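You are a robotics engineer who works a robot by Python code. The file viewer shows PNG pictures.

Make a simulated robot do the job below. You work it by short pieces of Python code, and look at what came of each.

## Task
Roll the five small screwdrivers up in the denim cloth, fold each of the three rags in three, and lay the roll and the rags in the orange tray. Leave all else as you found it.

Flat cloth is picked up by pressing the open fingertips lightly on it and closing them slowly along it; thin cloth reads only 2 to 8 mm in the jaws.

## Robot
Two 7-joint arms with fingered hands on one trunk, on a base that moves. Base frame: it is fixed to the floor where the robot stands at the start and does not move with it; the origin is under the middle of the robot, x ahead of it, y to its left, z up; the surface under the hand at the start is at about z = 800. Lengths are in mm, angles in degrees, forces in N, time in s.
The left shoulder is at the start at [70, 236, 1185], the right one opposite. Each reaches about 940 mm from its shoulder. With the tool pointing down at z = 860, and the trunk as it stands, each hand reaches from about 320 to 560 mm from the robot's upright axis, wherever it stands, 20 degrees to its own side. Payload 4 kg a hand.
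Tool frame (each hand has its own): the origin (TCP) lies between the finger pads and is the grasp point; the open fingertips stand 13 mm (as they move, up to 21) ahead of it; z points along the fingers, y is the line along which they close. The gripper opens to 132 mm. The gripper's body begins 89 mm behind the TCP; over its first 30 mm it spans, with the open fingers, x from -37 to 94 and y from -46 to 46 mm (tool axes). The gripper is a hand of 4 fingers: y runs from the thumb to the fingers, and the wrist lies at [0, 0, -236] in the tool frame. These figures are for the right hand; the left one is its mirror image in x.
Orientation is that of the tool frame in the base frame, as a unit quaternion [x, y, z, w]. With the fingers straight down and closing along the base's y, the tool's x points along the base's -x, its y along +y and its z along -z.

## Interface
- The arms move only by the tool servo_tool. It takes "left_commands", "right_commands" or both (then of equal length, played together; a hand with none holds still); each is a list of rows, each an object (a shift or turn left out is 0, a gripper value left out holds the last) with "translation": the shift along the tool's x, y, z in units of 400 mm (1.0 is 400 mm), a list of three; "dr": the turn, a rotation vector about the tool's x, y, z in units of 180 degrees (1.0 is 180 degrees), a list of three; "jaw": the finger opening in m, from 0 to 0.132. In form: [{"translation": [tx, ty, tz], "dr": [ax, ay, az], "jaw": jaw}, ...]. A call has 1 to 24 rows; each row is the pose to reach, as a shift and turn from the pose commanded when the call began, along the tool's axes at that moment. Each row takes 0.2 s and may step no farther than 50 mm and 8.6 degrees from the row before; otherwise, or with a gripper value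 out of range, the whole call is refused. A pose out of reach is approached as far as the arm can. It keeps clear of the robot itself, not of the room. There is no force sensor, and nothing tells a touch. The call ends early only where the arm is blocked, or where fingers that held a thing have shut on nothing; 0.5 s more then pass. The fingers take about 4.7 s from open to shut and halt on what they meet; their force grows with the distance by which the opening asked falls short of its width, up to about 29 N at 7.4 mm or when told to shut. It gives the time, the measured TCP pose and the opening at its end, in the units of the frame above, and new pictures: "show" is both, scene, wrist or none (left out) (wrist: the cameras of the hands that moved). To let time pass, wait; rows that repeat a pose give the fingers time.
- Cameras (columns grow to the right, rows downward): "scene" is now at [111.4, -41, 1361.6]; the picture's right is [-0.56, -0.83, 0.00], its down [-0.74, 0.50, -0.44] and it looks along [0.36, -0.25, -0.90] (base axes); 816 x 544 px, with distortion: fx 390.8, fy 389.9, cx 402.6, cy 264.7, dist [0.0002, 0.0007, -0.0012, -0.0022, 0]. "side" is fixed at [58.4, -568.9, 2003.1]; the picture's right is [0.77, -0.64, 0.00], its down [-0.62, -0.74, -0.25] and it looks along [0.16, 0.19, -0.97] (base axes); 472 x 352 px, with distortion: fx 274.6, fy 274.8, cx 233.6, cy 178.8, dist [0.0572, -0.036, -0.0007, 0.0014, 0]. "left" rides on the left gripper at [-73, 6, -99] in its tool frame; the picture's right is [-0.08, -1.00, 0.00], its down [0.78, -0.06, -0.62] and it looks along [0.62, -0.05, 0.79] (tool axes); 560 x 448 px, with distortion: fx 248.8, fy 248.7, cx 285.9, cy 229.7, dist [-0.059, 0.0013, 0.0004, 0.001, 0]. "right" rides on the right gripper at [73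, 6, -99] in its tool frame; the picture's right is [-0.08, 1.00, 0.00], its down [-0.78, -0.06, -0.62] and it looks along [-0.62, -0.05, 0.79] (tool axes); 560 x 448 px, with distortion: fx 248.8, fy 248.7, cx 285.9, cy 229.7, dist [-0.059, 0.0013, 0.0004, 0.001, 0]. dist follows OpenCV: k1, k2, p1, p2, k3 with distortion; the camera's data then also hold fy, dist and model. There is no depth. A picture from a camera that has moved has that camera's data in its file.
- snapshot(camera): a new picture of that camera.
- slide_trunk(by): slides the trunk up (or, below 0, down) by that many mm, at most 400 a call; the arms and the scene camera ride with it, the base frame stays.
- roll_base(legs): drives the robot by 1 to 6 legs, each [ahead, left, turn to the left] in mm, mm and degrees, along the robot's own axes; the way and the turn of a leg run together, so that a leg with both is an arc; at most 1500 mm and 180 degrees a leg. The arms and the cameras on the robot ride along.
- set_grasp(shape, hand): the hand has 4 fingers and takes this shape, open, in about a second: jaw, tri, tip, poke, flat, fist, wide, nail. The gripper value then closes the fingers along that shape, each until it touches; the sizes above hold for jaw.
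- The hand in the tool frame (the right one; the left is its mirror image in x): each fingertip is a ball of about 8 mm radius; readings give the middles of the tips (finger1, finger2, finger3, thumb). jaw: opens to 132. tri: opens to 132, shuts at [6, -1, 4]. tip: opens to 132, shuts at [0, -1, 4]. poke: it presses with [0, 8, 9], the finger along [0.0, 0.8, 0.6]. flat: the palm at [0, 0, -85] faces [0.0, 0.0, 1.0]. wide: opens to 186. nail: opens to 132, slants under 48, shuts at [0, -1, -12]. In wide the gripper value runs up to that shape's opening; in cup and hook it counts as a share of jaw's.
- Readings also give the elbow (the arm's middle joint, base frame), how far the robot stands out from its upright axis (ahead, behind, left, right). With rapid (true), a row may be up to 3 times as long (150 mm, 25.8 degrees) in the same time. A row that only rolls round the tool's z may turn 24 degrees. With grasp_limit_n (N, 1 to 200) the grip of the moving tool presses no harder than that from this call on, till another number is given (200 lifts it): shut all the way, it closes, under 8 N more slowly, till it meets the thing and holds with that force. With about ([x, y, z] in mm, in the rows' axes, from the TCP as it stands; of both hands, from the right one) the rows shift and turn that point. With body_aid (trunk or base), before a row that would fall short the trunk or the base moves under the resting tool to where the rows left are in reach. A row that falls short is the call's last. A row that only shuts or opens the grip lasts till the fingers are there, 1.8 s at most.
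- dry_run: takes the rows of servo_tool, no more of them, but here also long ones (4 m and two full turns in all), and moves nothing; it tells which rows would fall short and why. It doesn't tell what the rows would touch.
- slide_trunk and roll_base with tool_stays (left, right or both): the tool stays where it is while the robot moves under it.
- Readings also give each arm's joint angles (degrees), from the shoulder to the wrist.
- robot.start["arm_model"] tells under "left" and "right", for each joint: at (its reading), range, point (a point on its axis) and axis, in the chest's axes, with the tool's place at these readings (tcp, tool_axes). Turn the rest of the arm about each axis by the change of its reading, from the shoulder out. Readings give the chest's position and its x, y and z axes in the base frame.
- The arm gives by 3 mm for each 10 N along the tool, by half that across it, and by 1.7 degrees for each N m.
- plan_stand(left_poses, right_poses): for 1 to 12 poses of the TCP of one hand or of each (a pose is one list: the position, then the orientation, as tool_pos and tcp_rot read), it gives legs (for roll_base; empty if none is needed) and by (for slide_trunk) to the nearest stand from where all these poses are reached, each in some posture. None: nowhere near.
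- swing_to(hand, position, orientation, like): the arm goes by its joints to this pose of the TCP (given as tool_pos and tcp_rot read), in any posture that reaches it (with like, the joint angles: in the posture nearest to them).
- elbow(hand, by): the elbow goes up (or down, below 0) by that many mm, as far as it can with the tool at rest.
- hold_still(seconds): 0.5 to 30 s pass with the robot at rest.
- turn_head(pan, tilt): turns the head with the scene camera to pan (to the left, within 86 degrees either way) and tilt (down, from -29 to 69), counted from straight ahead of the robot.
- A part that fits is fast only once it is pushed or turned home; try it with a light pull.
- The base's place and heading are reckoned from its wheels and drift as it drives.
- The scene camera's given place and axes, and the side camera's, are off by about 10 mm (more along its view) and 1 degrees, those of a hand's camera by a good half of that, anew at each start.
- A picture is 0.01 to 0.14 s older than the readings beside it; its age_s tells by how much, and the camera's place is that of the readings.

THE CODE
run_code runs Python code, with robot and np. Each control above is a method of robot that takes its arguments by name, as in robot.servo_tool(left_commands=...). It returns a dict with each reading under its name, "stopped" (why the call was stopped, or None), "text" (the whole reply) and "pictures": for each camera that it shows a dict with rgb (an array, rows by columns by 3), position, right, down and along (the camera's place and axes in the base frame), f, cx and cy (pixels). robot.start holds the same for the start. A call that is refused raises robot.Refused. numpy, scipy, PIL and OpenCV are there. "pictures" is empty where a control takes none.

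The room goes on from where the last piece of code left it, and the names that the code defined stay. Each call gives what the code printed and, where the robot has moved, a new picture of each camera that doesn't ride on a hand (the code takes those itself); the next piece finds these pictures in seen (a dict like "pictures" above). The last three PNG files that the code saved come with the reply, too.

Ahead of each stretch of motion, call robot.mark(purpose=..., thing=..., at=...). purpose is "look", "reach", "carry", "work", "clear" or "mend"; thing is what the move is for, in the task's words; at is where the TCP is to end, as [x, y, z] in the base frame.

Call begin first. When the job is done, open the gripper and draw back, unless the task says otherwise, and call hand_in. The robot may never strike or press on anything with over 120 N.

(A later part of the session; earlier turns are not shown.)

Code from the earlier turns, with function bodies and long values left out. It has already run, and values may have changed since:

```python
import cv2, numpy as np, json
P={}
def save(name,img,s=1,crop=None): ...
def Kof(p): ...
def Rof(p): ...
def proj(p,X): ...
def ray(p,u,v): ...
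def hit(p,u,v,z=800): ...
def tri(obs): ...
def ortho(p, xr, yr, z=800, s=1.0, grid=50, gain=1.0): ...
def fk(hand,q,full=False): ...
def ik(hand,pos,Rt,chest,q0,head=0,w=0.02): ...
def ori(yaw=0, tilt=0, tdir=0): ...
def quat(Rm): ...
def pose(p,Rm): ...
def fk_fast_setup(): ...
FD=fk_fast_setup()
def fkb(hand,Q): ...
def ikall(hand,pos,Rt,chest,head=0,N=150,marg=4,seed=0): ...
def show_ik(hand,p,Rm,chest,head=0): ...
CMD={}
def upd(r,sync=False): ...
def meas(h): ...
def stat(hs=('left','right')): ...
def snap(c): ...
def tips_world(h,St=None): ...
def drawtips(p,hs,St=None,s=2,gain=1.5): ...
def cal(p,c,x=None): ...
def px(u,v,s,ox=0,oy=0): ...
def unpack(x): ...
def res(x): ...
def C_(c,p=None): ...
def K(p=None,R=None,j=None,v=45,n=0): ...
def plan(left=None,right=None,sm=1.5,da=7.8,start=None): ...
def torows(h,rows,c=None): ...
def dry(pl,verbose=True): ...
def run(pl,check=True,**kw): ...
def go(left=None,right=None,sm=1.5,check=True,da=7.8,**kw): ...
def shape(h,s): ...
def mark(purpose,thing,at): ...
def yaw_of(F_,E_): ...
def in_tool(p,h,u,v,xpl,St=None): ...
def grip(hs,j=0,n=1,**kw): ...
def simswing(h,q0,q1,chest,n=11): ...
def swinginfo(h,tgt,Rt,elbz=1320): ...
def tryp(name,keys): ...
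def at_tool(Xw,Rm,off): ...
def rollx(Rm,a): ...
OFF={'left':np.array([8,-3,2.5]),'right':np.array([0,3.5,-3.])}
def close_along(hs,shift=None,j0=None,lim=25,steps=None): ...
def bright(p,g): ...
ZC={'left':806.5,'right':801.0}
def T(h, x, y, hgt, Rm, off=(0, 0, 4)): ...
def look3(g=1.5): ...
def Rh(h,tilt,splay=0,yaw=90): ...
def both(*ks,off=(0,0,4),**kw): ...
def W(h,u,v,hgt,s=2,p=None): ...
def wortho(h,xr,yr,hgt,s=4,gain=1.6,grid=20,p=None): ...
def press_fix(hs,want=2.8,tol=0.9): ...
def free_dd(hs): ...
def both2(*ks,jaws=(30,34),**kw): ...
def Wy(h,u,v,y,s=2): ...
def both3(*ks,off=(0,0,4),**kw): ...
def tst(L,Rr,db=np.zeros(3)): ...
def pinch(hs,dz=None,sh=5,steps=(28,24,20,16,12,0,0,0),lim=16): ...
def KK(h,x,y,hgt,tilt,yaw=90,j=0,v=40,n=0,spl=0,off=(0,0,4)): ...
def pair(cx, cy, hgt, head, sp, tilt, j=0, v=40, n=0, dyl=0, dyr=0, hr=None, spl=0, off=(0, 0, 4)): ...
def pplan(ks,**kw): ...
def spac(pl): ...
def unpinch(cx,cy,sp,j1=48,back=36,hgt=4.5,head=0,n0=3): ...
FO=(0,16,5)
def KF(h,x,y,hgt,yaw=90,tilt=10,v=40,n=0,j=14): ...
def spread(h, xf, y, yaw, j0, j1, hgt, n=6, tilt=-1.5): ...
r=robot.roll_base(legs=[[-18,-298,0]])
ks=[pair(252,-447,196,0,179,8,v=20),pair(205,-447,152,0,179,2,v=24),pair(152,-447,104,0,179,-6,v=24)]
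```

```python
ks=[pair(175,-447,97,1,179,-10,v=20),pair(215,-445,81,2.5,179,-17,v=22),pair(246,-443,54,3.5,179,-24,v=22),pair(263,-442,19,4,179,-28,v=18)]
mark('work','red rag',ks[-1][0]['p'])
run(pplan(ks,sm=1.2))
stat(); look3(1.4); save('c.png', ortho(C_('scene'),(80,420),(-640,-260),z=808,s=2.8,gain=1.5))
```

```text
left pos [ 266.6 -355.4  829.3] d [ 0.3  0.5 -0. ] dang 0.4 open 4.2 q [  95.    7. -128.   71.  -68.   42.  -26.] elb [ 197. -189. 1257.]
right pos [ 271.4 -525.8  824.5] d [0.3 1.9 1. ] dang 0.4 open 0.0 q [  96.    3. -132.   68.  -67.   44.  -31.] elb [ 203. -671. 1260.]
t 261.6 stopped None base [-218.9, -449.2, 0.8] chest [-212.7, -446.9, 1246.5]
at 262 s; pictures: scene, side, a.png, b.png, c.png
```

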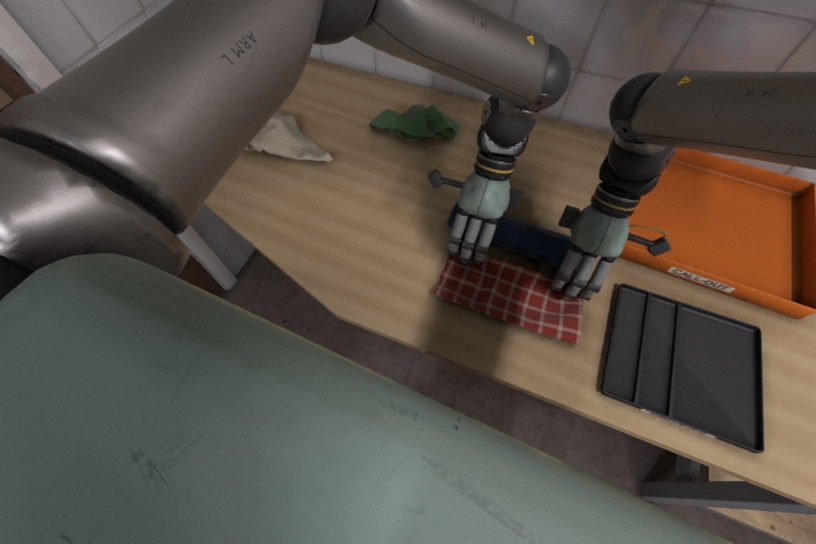

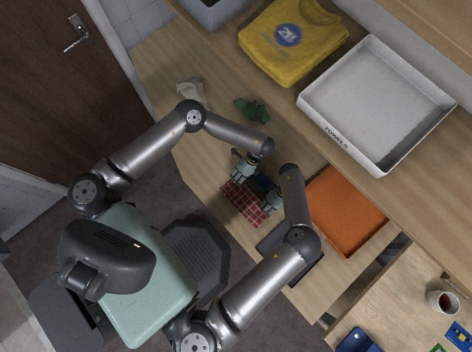

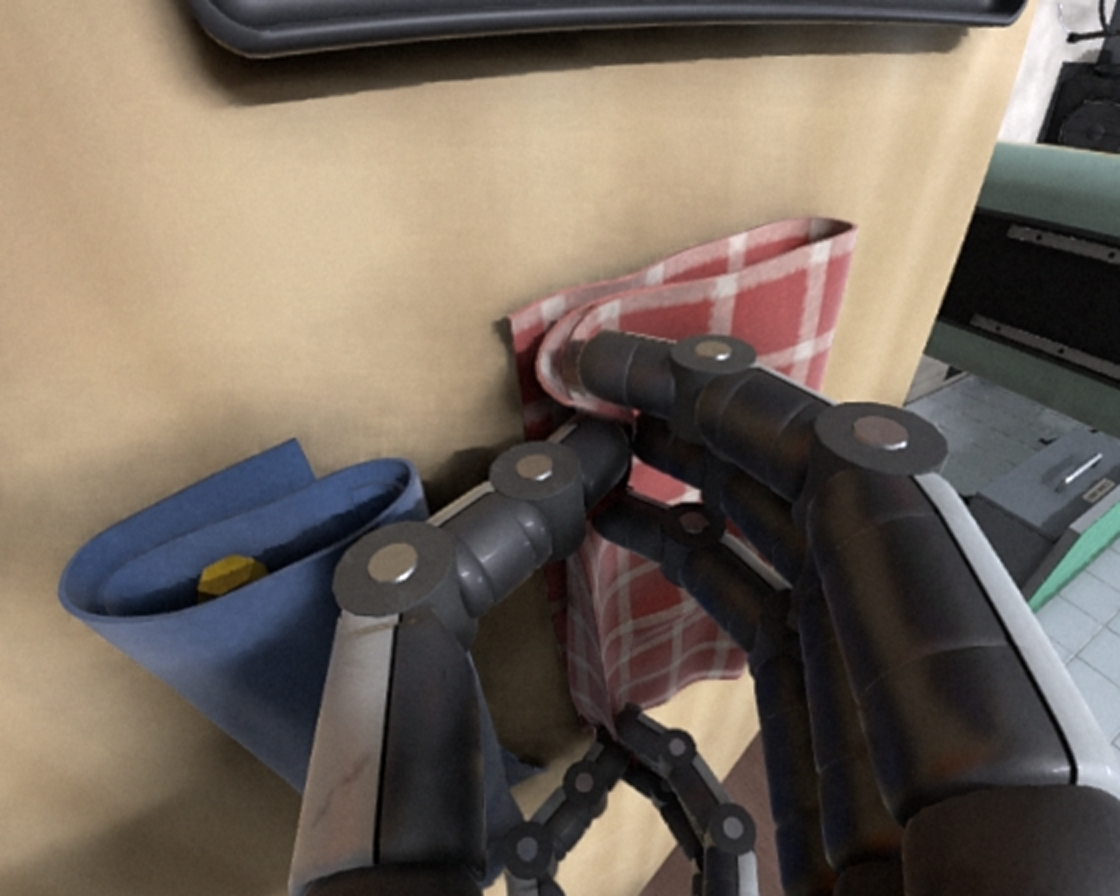

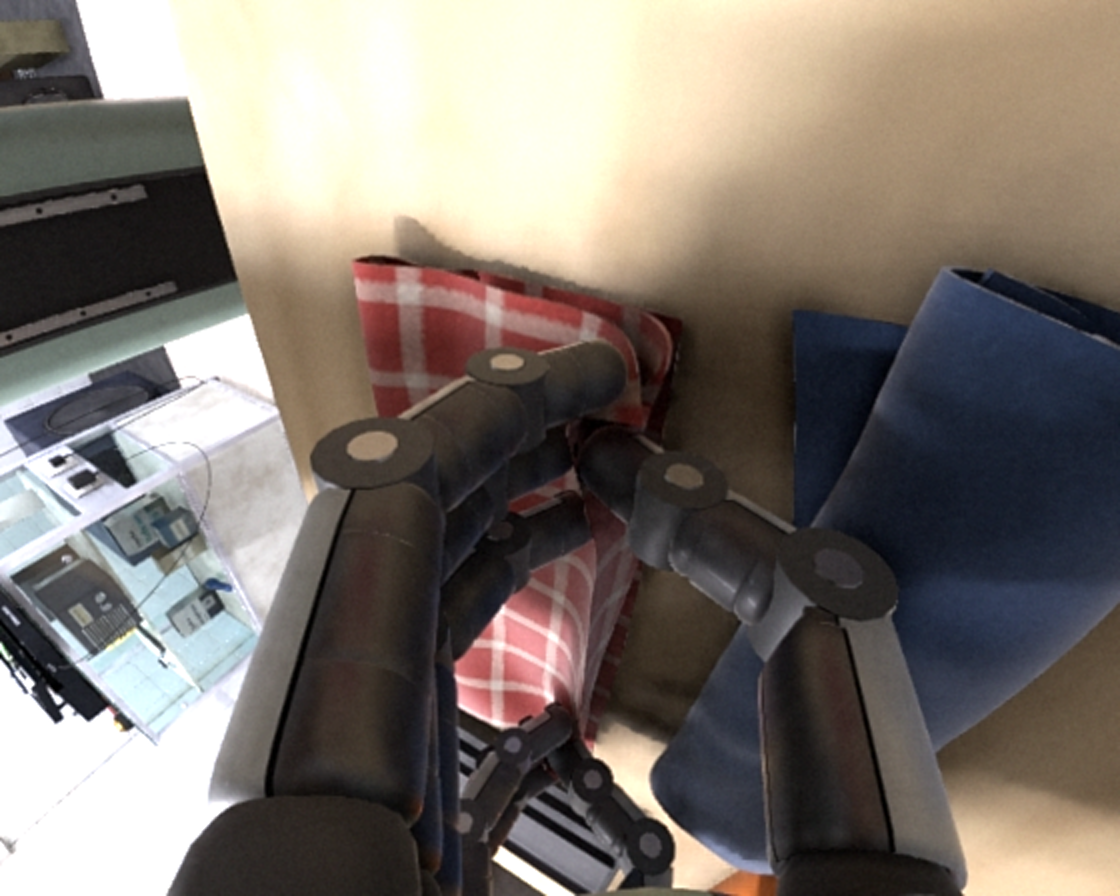

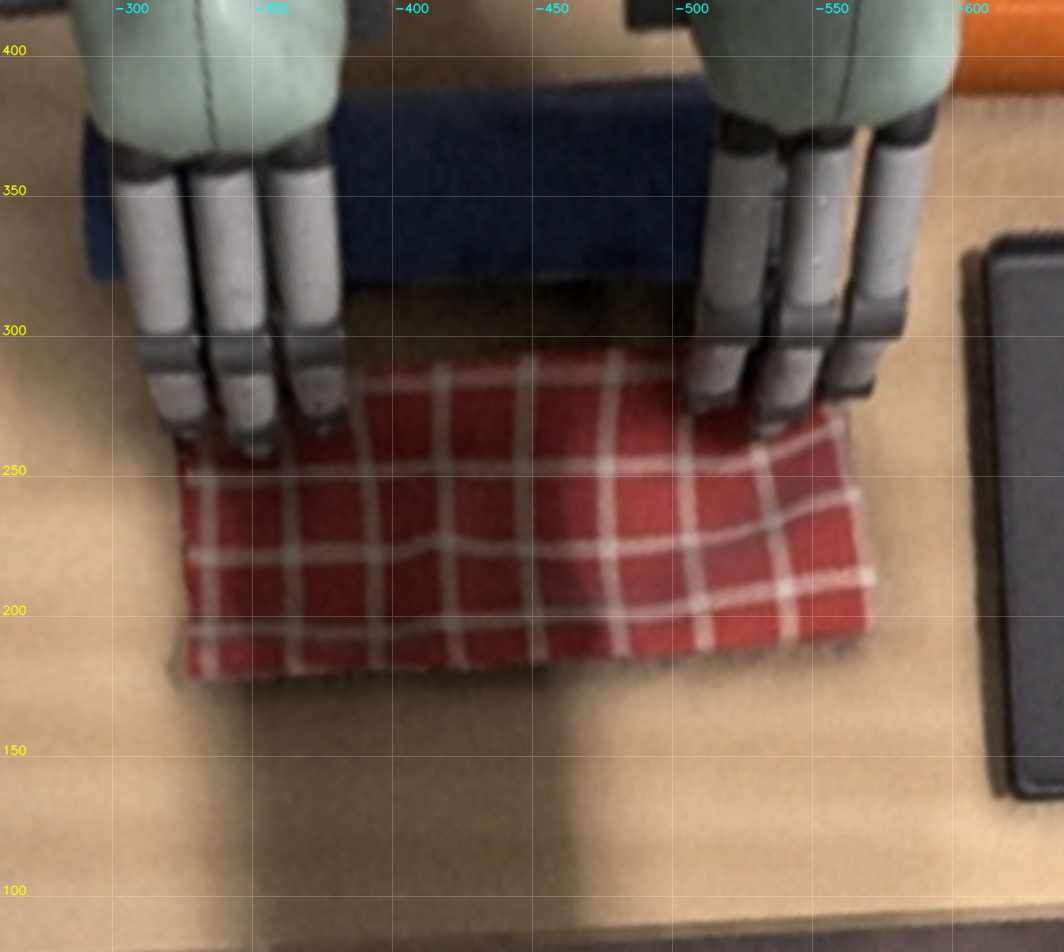

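```python
ks=[pair(264,-442,20,4,179,-26,14,20,2),pair(262,-442,24,4,179,-10,14,12,off=FO),pair(267,-442,19,4,179,6,14,12,off=FO),pair(267,-442,9.5,4,179,8,14,7,off=FO),pair(267,-442,9.5,4,179,8,14,7,0.6,off=FO),pair(262,-442,40,4,179,8,14,22,off=FO),pair(262,-430,120,2,179,10,30,40)]
mark('clear','red rag',ks[-1][0]['p'])
try: run(pplan(ks,sm=1.0))
except RuntimeError as e: print(e)
stat(); look3(1.4); save('c.png', ortho(C_('scene'),(80,420),(-640,-260),z=812,s=2.8,gain=1.5))
```

```text
left pos [ 265.7 -342.4  930.7] d [-0.2  1.5 -0. ] dang 0.1 open 30.4 q [ 113.   24. -119.  118.  -64.   -0.    3.] elb [ 157.  -94. 1361.]
right pos [ 265.  -515.2  925. ] d [0.6 0.8 0.1] dang 0.1 open 30.0 q [ 112.   20. -119.  116.  -63.   -0.    2.] elb [ 173. -768. 1360.]
t 264.7 stopped None base [-218.9, -449.2, 0.8] chest [-213.4, -447.2, 1246.2]
at 265 s; pictures: scene, side, a.png, b.png, c.png
```

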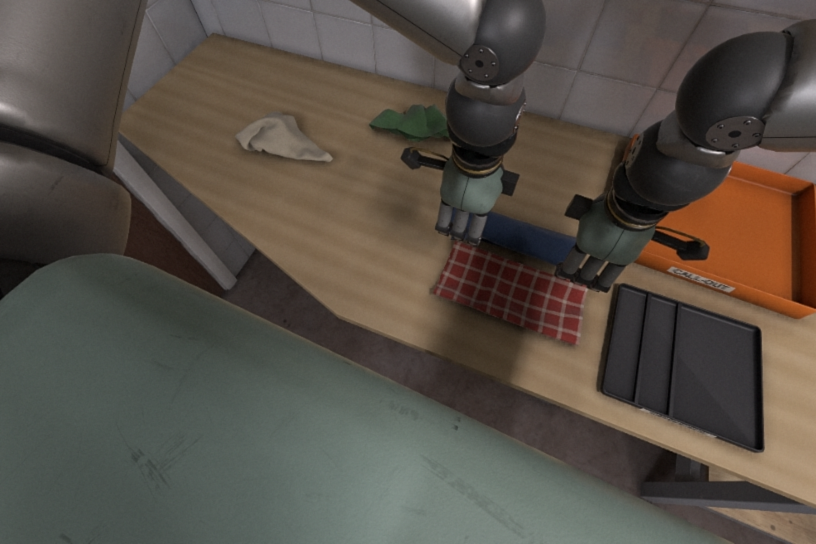

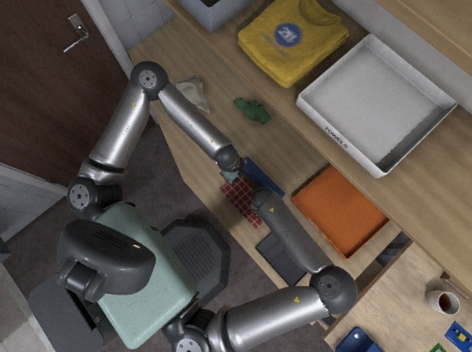

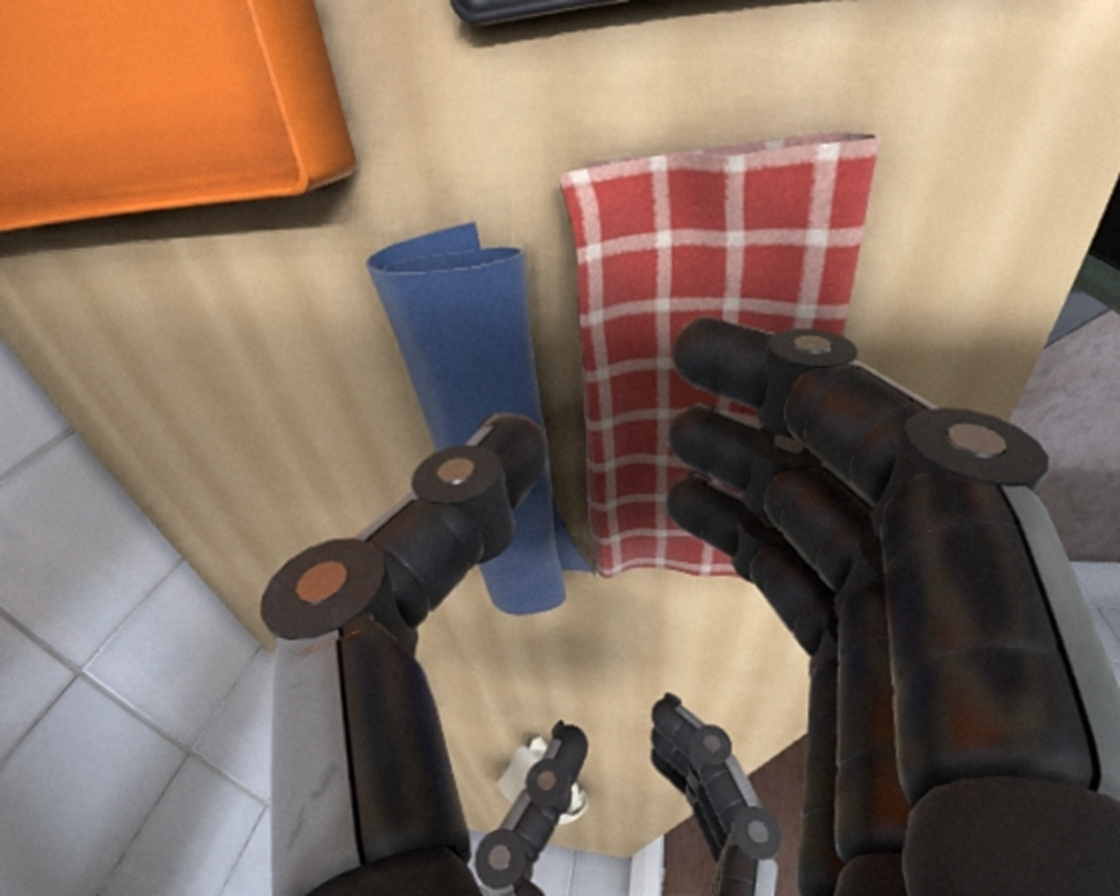

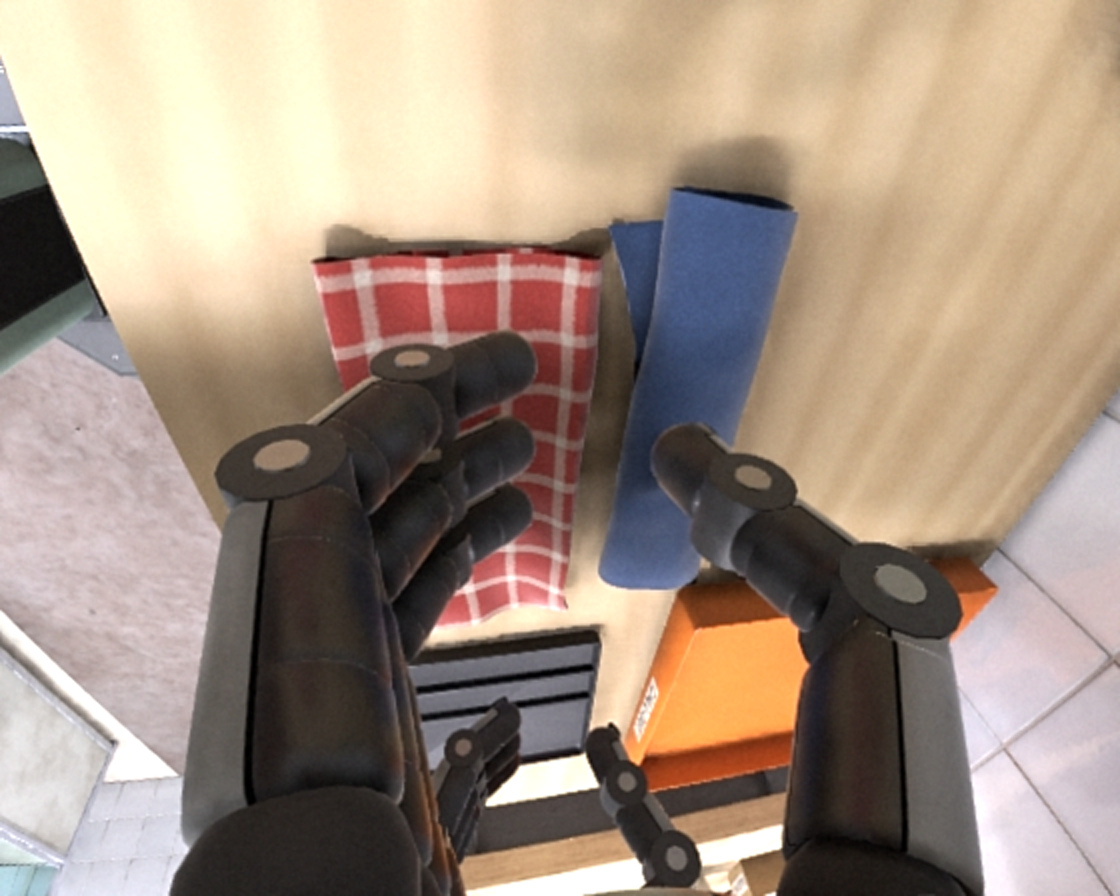

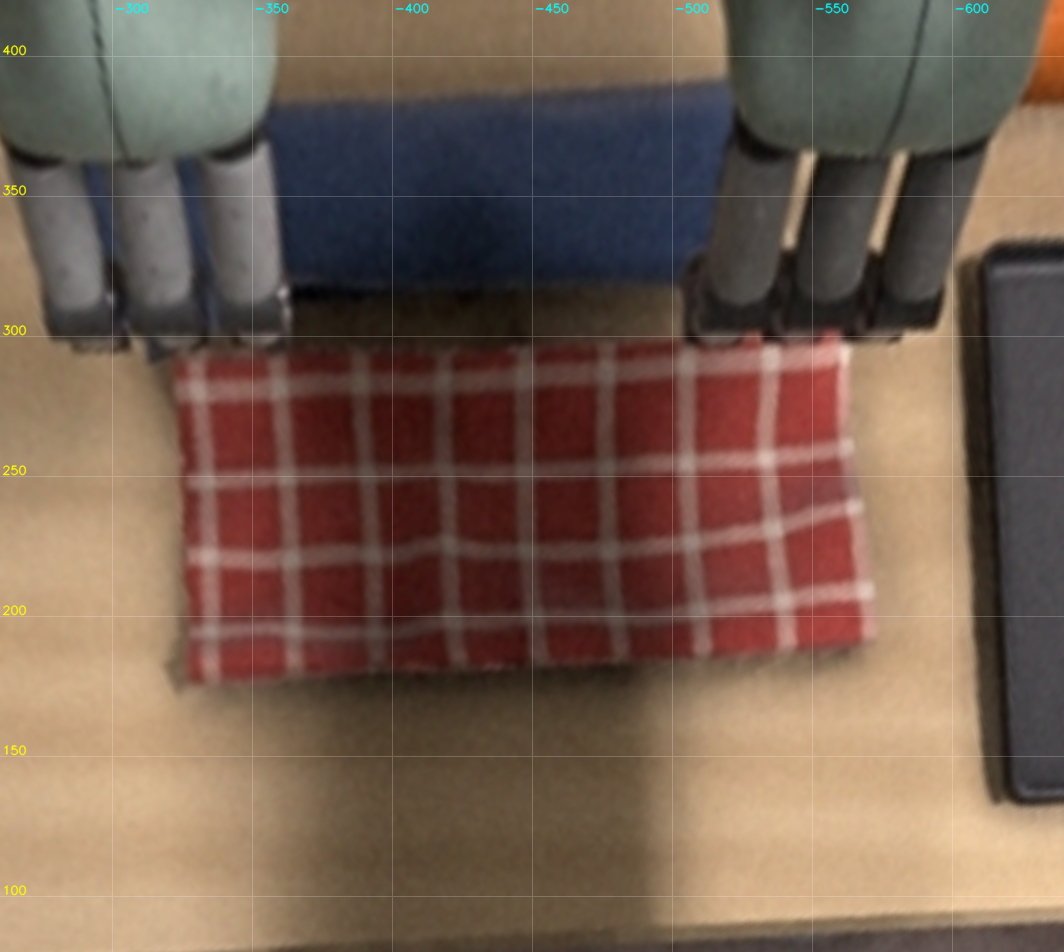

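```python
P['scene_r']=dict(P['scene'])
print(FD['left'][7])
for ch in ([-200,-140,1245],[-140,-140,1245],[-140,-140,1185],[-100,-140,1185],[-140,-140,1140]):
    print(ch)
    show_ik('left',[530,-55,815],ori(90,0),ch)
    show_ik('left',[530,-55,815],ori(90,25),ch)
    show_ik('left',[450,-55,1080],ori(90,40),ch)
    show_ik('left',[220,-55,815],ori(90,0),ch)
save('a.png',bright(P['scene'],1.8),10,crop=(355,90,475,160))
```

```text
[[ -66.  170.]
 [ -23.  147.]
 [-147.  147.]
 [   2.  144.]
 [ -84.   84.]
 [-115.  115.]
 [-172.  172.]]
[-200, -140, 1245]
left [530, -55, 815] 20 margin 10 [  67.  -11.   -6.   12.   -8.  -80. -160.] elb [ 193.   28. 1143.] elb z 1134..1162
left [530, -55, 815] 86 margin 32 [  86.   10. -115.   59.  -51.  -11.  -38.] elb [ 212.  127. 1210.] elb z 982..1265
left [450, -55, 1080] 49 margin 19 [ 130.   16. -128.  107.  -53.  -10.   -3.] elb [ 138.  168. 1452.] elb z 989..1496
left [220, -55, 815] 32 margin 24 [  97.   19. -122.  112.  -60.   -4.   -0.] elb [ 202.  187. 1272.] elb z 1182..1354
[-140, -140, 1245]
left [530, -55, 815] 95 margin 19 [  87.   -4. -126.   36.  -65.   27.  -44.] elb [ 270.   48. 1212.] elb z 1017..1244
left [530, -55, 815] 84 margin 30 [  88.   16. -114.   77.  -54.  -19.  -29.] elb [ 267.  167. 1219.] elb z 947..1296
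left [450, -55, 1080] 32 margin 24 [ 131.   19. -123.  118.  -60.  -13.    5.] elb [ 190.  186. 1456.] elb z 1371..1523
left [220, -55, 815] 32 margin 21 [ 100.   17. -126.  123.  -57.   -9.   10.] elb [ 264.  176. 1285.] elb z 1182..1360
[-140, -140, 1185]
left [530, -55, 815] 76 margin 19 [  96.   -1. -128.   46.  -65.   30.  -38.] elb [ 273.   66. 1205.] elb z 967..1235
left [530, -55, 815] 82 margin 28 [  97.   16. -117.   83.  -56.  -13.  -23.] elb [ 267.  169. 1212.] elb z 897..1285
left [450, -55, 1080] 26 margin 24 [ 139.   20. -122.  117.  -60.   -5.    3.] elb [ 158.  189. 1429.] elb z 1354..1490
left [220, -55, 815] 31 margin 17 [ 102.   22. -116.  127.  -66.   -3.   12.] elb [ 254.  200. 1243.] elb z 1181..1368
[-100, -140, 1185]
left [530, -55, 815] 26 margin 18 [  98.    7. -121.   63.  -66.   21.  -32.] elb [ 313.  112. 1220.] elb z 1175..1269
left [530, -55, 815] 82 margin 27 [ 100.   18. -120.   93.  -56.  -16.  -16.] elb [ 303.  178. 1229.] elb z 880..1301
left [450, -55, 1080] 26 margin 20 [ 143.   20. -121.  124.  -61.   -4.   10.] elb [ 181.  189. 1444.] elb z 1376..1506
left [220, -55, 815] 28 margin 10 [  97.   22. -111.  134.  -72.   -7.   19.] elb [ 298.  201. 1217.] elb z 1182..1378
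[-140, -140, 1140]
left [530, -55, 815] 32 margin 13 [ 100.   -0. -124.   47.  -71.   30.  -41.] elb [ 271.   71. 1183.] elb z 1160..1222
left [530, -55, 815] 81 margin 26 [ 105.   15. -121.   86.  -56.   -7.  -19.] elb [ 261.  164. 1213.] elb z 863..1275
left [450, -55, 1080] 29 margin 24 [ 146.   19. -123.  115.  -59.    3.    2.] elb [ 129.  185. 1410.] elb z 1337..1459
left [220, -55, 815] 27 margin 14 [ 107.   23. -112.  130.  -69.    3.   14.] elb [ 245.  209. 1229.] elb z 1179..1369
at 265 s; pictures: a.png
```

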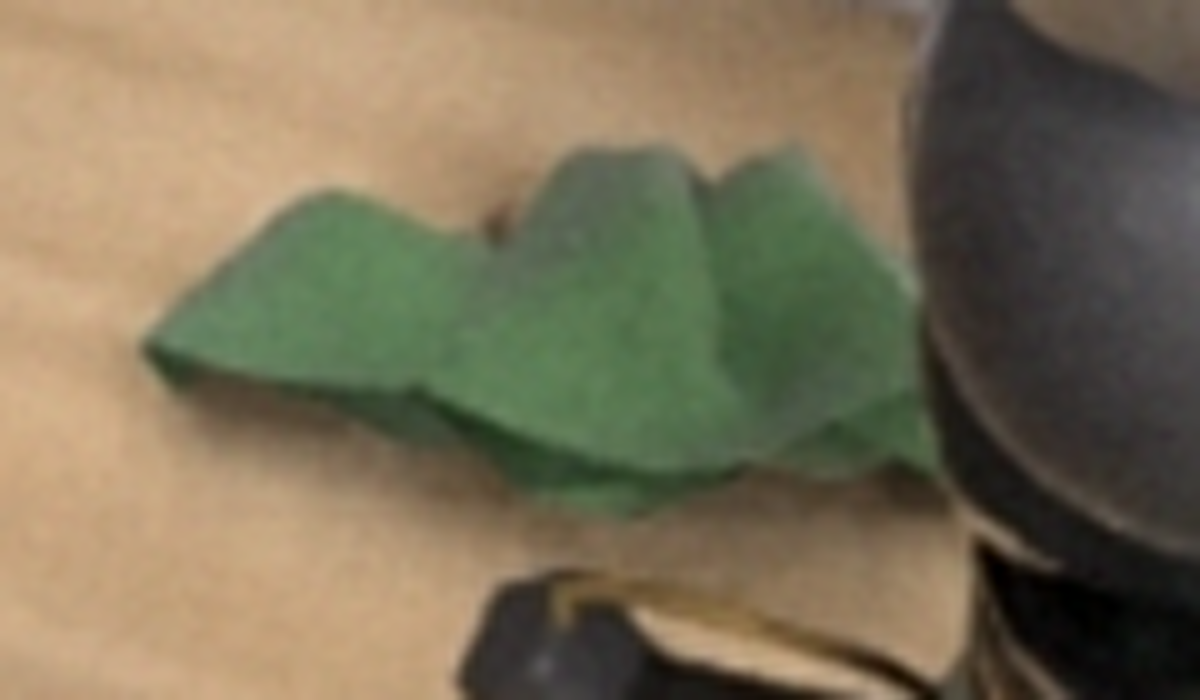

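```python
mark('reach','green rag',[430,-40,900])
r=robot.roll_base(legs=[[54,312,-0.7]]); upd(r,True); print(r['stopped']); snap('scene'); P['scene_g0']=dict(P['scene'])
ks=[pair(425,-132,95,0,180,32,30,40)]
run(pplan(ks))
stat(); look3(1.6); save('c.png',bright(P['scene_g0'],1.8),2)
```

```text
None
left pos [430.8 -46.1 905.5] d [ 0.2 -0.8  0.3] dang 0.3 open 30.4 q [ 108.   20. -125.  110.  -55.  -25.   -4.] elb [ 228.  189. 1332.]
right pos [ 423.2 -218.4  899.4] d [0.3 0.1 0. ] dang 0.3 open 30.0 q [ 108.   17. -126.  110.  -56.  -26.   -0.] elb [ 234. -451. 1331.]
t 269.5 stopped None base [-168.3, -140.3, 0.3] chest [-161.3, -139.7, 1245.8]
at 270 s; pictures: scene, side, a.png, b.png, c.png
```

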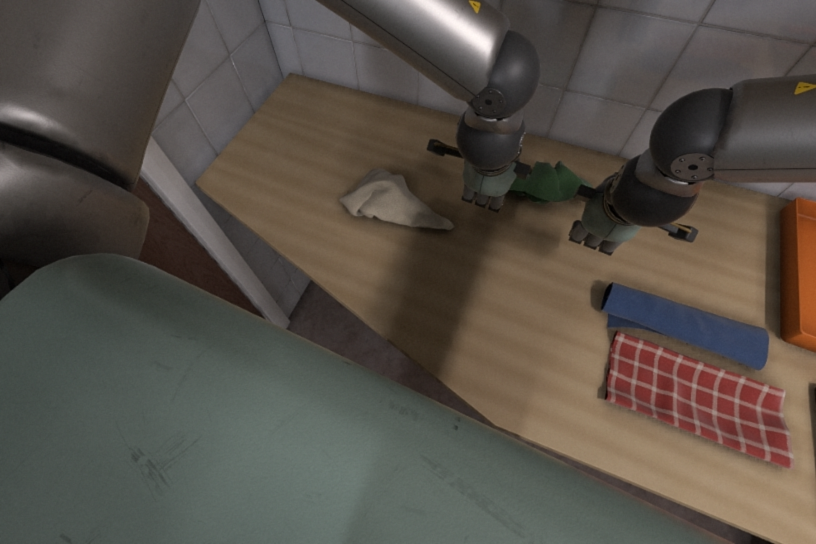

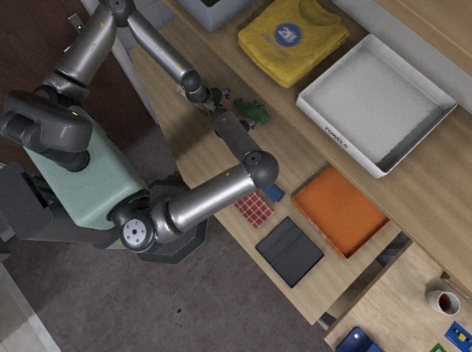

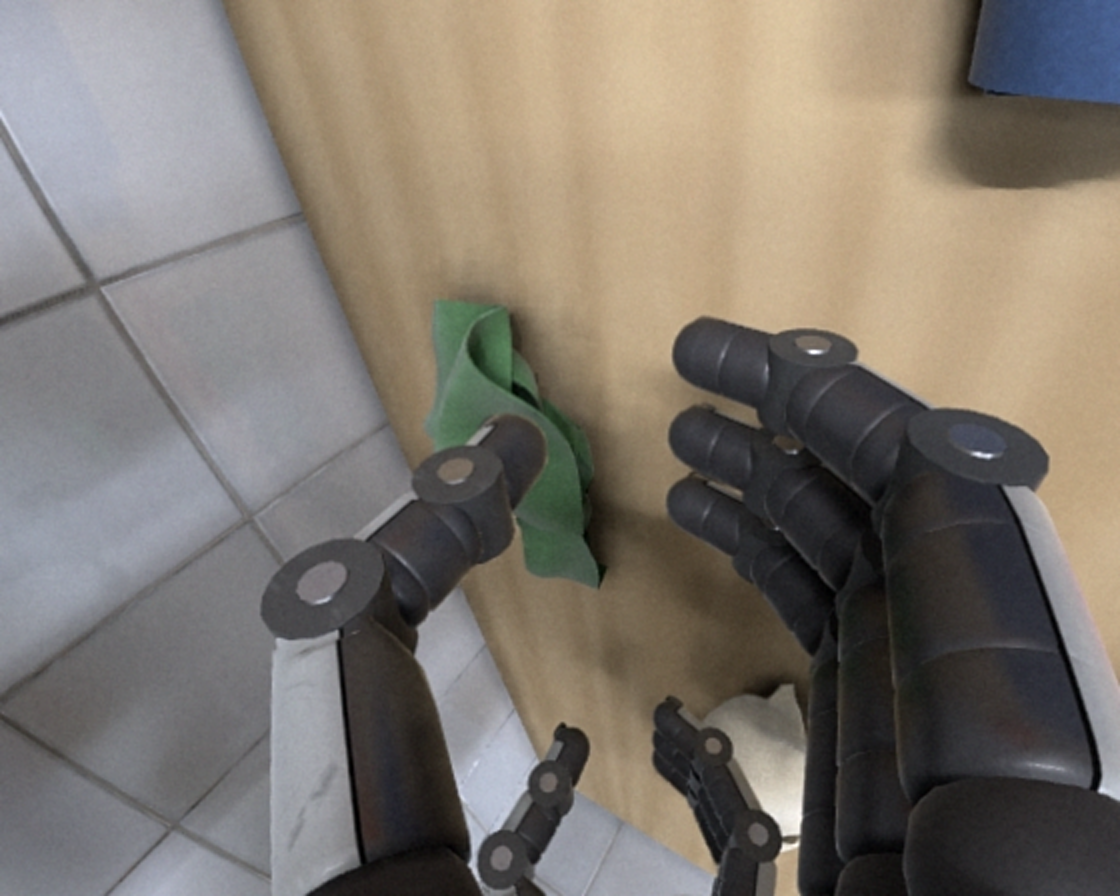

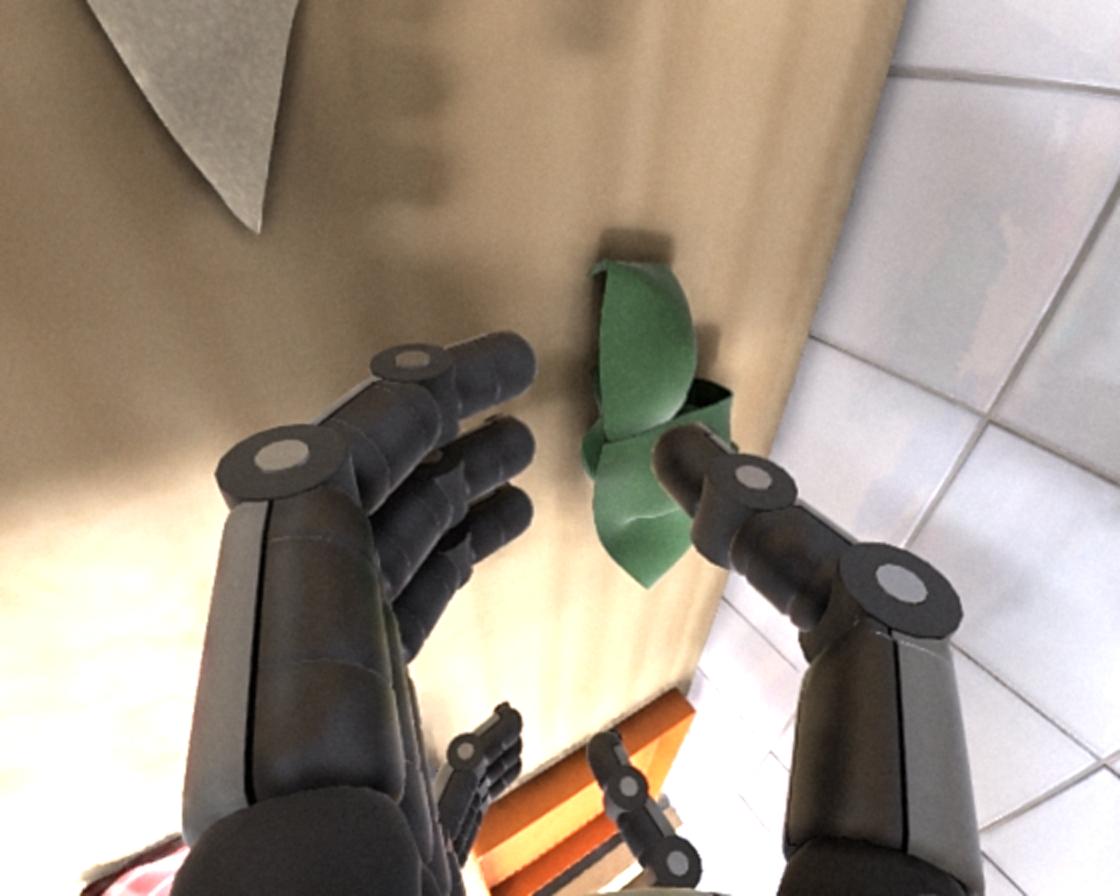

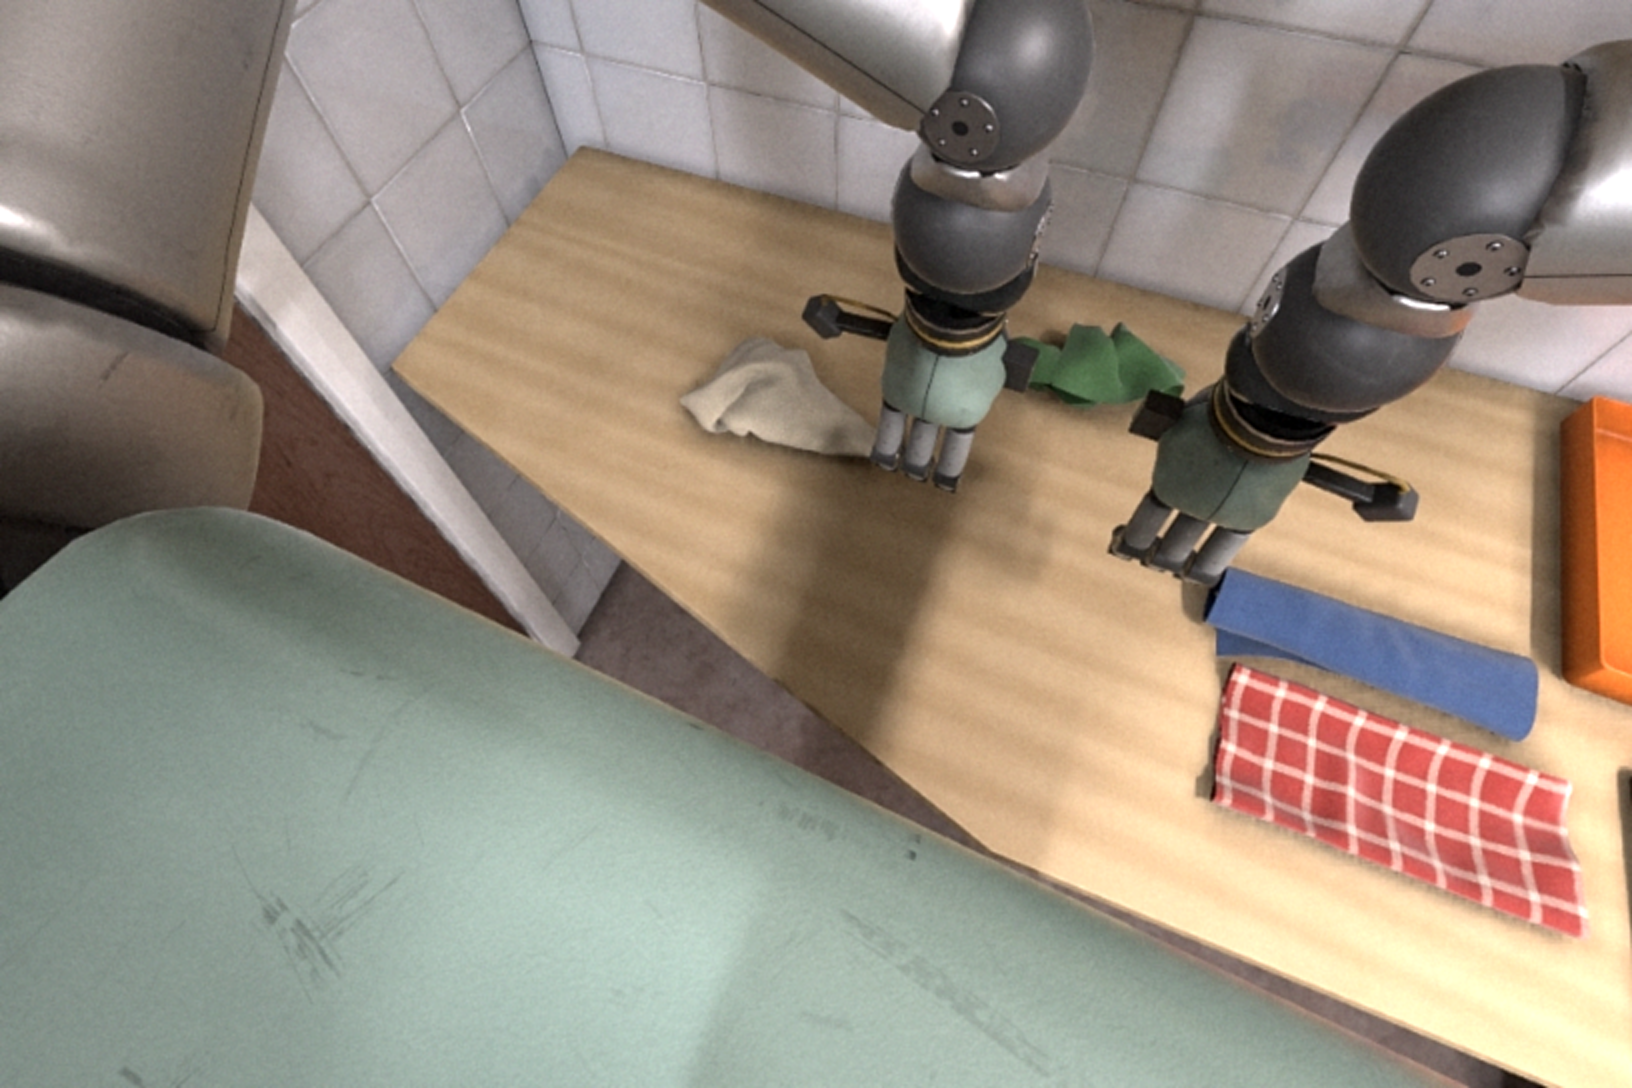

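```python
def avg(c,n=4):
    ims=[snap(c)['rgb'].astype(float) for i in range(n)]
    P[c]=dict(P[c]); P[c]['rgb']=np.mean(ims,0).round().astype(np.uint8)
def gam(p,g=1.5,ga=0.8): return np.clip(255*(p['rgb']/255.*g)**ga,0,255).astype(np.uint8)
for c in('left','right','scene'): avg(c)
save('a.png',gam(P['right'],1.7),7,crop=(195,135,325,305))
save('b.png',gam(P['left'],1.7),6,crop=(270,110,390,305))
save('c.png',gam(P['scene_g0'],1.7),10,crop=(500,150,610,215))
```

```text
at 270 s; pictures: a.png, b.png, c.png
```

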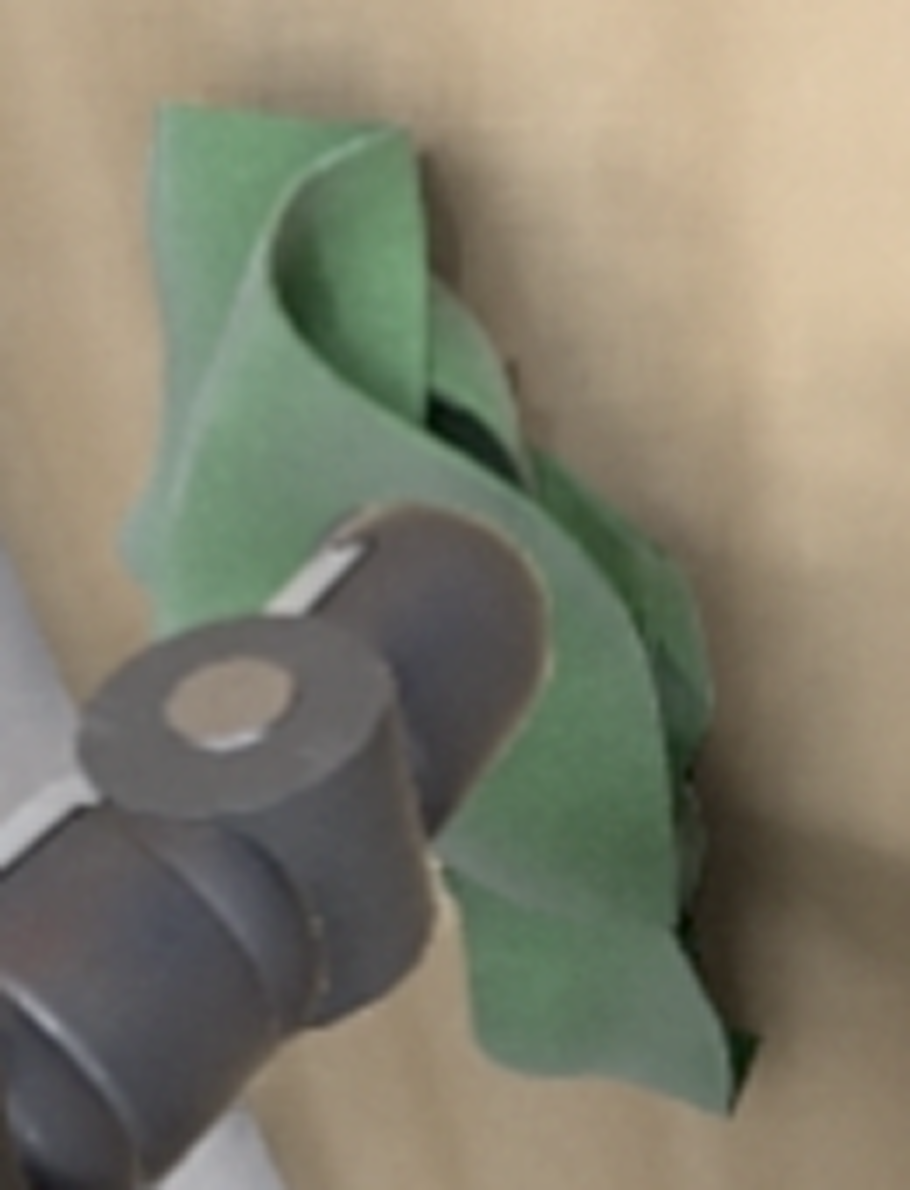

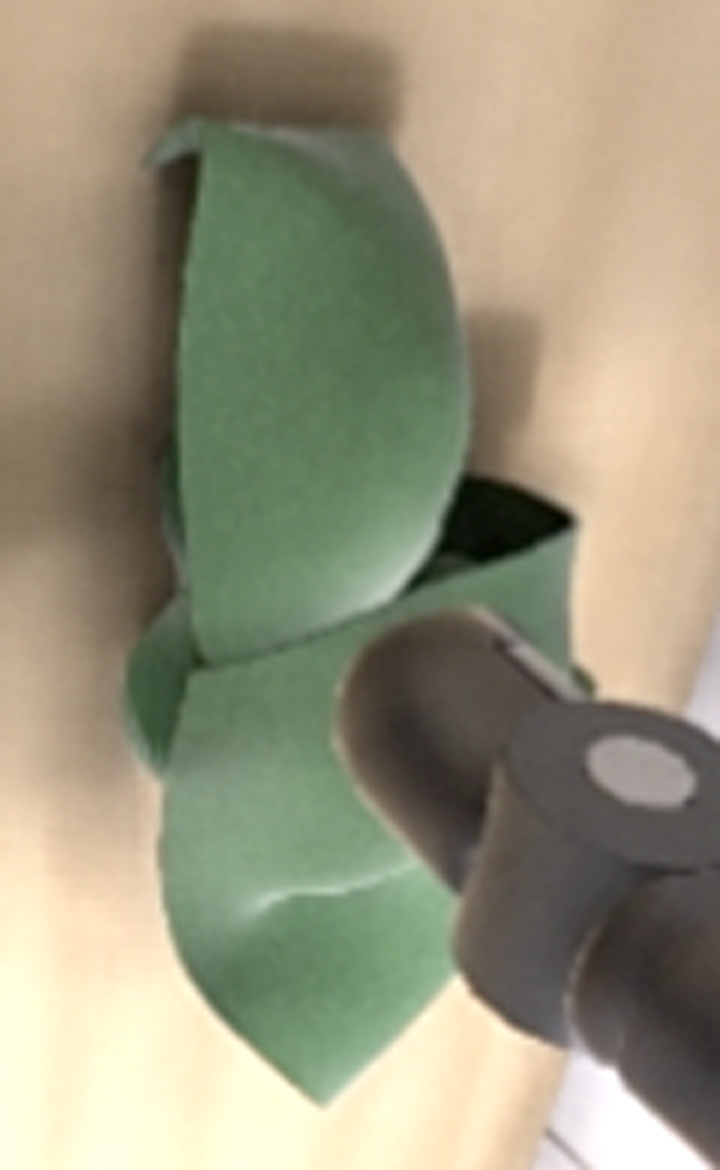

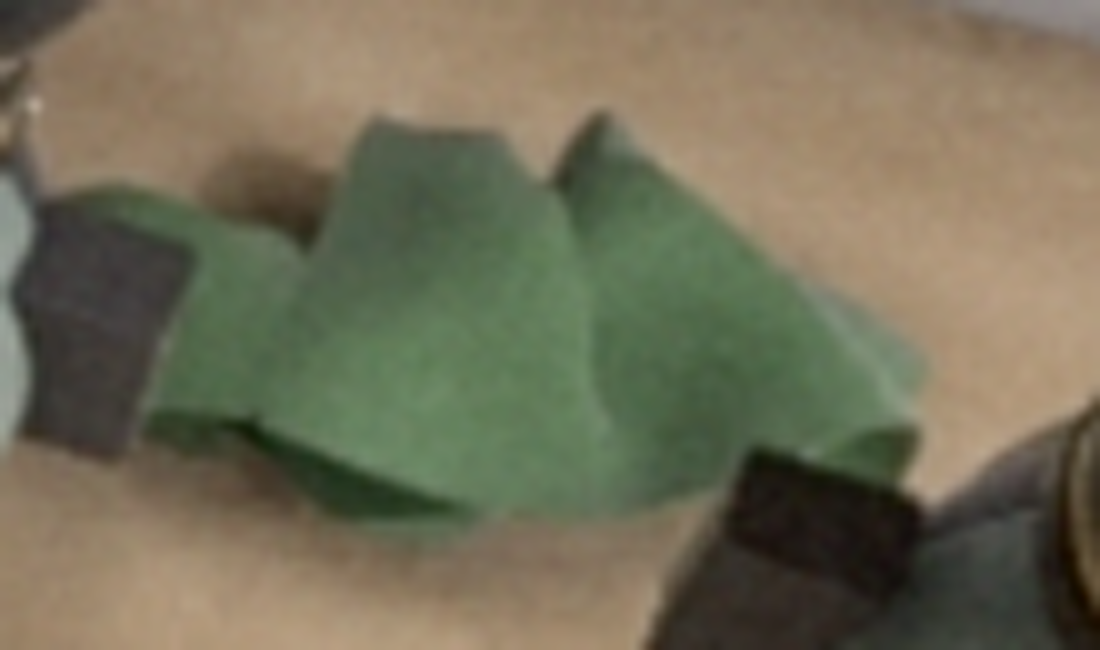

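```python
def WC(c,p=None):
    q=dict(C_(c,p))
    if c in OFF: q['position']=q['position']-[OFF[c][0],OFF[c][1],ZC[c]-804]
    return q
cr=WC('right'); cl=WC('left'); cs=WC('scene',P['scene_g0']); cs2=WC('scene',P['scene_r'])
pr=lambda u,v:(cr,*px(u,v,7,195*7,135*7)); plf=lambda u,v:(cl,*px(u,v,6,270*6,110*6)); ps=lambda u,v:(cs,*px(u,v,10,5000,1500)); ps2=lambda u,v:(cs2,*px(u,v,10,3550,900))
print('corner tip',tri([pr(760,1042),plf(143,167),ps2(182,392)]))
print('corner bend',tri([pr(732,1113),plf(200,122),ps2(142,348)]))
print('pleat',tri([pr(680,930),plf(200,668),ps(255,415)]))
print('arch top',tri([pr(272,262),plf(325,1105),ps(905,420)]))
print('far right',tri([pr(160,103),ps(930,365)]))
print('floor corner',hit(cr,*pr(405,130)[1:],806),hit(cr,*pr(405,130)[1:],815),hit(cr,*pr(405,130)[1:],825))
print('peak',tri([plf(578,520),ps(378,120)]))
snap('side'); save('a.png',gam(P['side'],1.6),14,crop=(222,88,282,138))
```

```text
corner tip (array([489.5, -38.7, 803.6]), array([2.8, 4.3, 6.3]))
corner bend (array([490. , -29.4, 813.9]), array([3.1, 3.6, 5.8]))
pleat (array([ 482.1, -101. ,  837.2]), array([2.2, 1.6, 3.8]))
arch top (array([ 517. , -211.5,  853.2]), array([2.1, 2.7, 4. ]))
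far right (array([ 567. , -215.5,  821.5]), array([0.8, 0.8]))
floor corner [ 534.63742086 -209.73764939  806.        ] [ 526.50020367 -214.21825043  815.        ] [ 517.45885124 -219.19669603  825.        ]
peak (array([ 572.3, -101. ,  831.9]), array([2.3, 2.3]))
at 270 s; pictures: a.png
```

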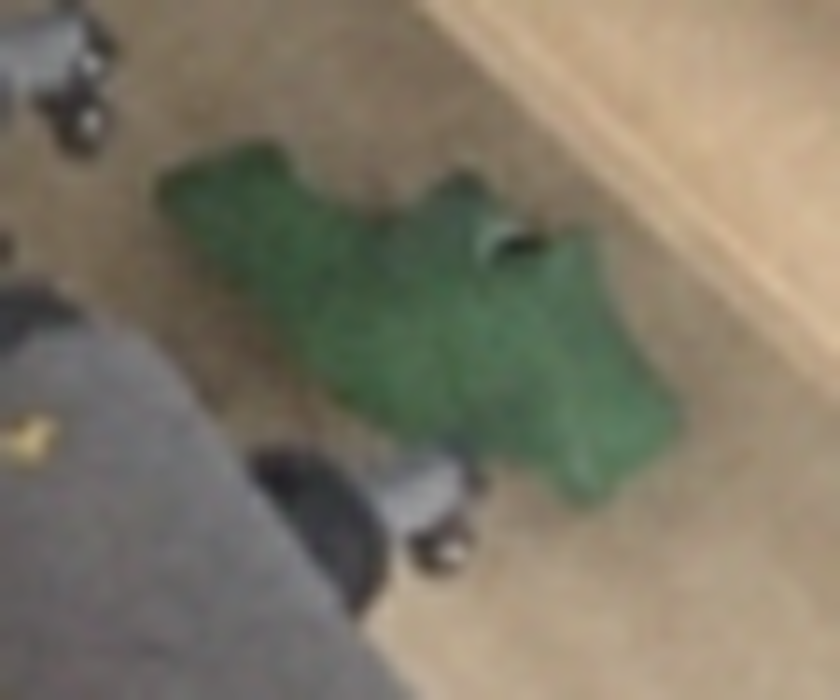

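```python
L=[KK('left',503,-54,52,-2,90,40,35)]
mark('reach','green rag',T('left',503,-54,3,L[-1]['R']))
go(left=L); stat(); look3(1.6); save('c.png', wortho('left',(440,600),(-160,0),14,s=6,gain=1.6))
```

```text
left pos [511.  -57.6 863.3] d [ 0.2 -0.3  0.5] dang 0.2 open 40.3 q [  96.   -4. -134.   43.  -61.   37.  -37.] elb [ 248.   49. 1260.]
right pos [ 422.7 -218.8  899.6] d [-0.2 -0.3  0.2] dang 0.3 open 30.0 q [ 108.   17. -126.  110.  -56.  -26.   -0.] elb [ 235. -451. 1332.]
t 272.0 stopped None base [-168.3, -140.3, 0.3] chest [-160.6, -140.4, 1247.1]
at 272 s; pictures: scene, side, a.png, b.png, c.png
```

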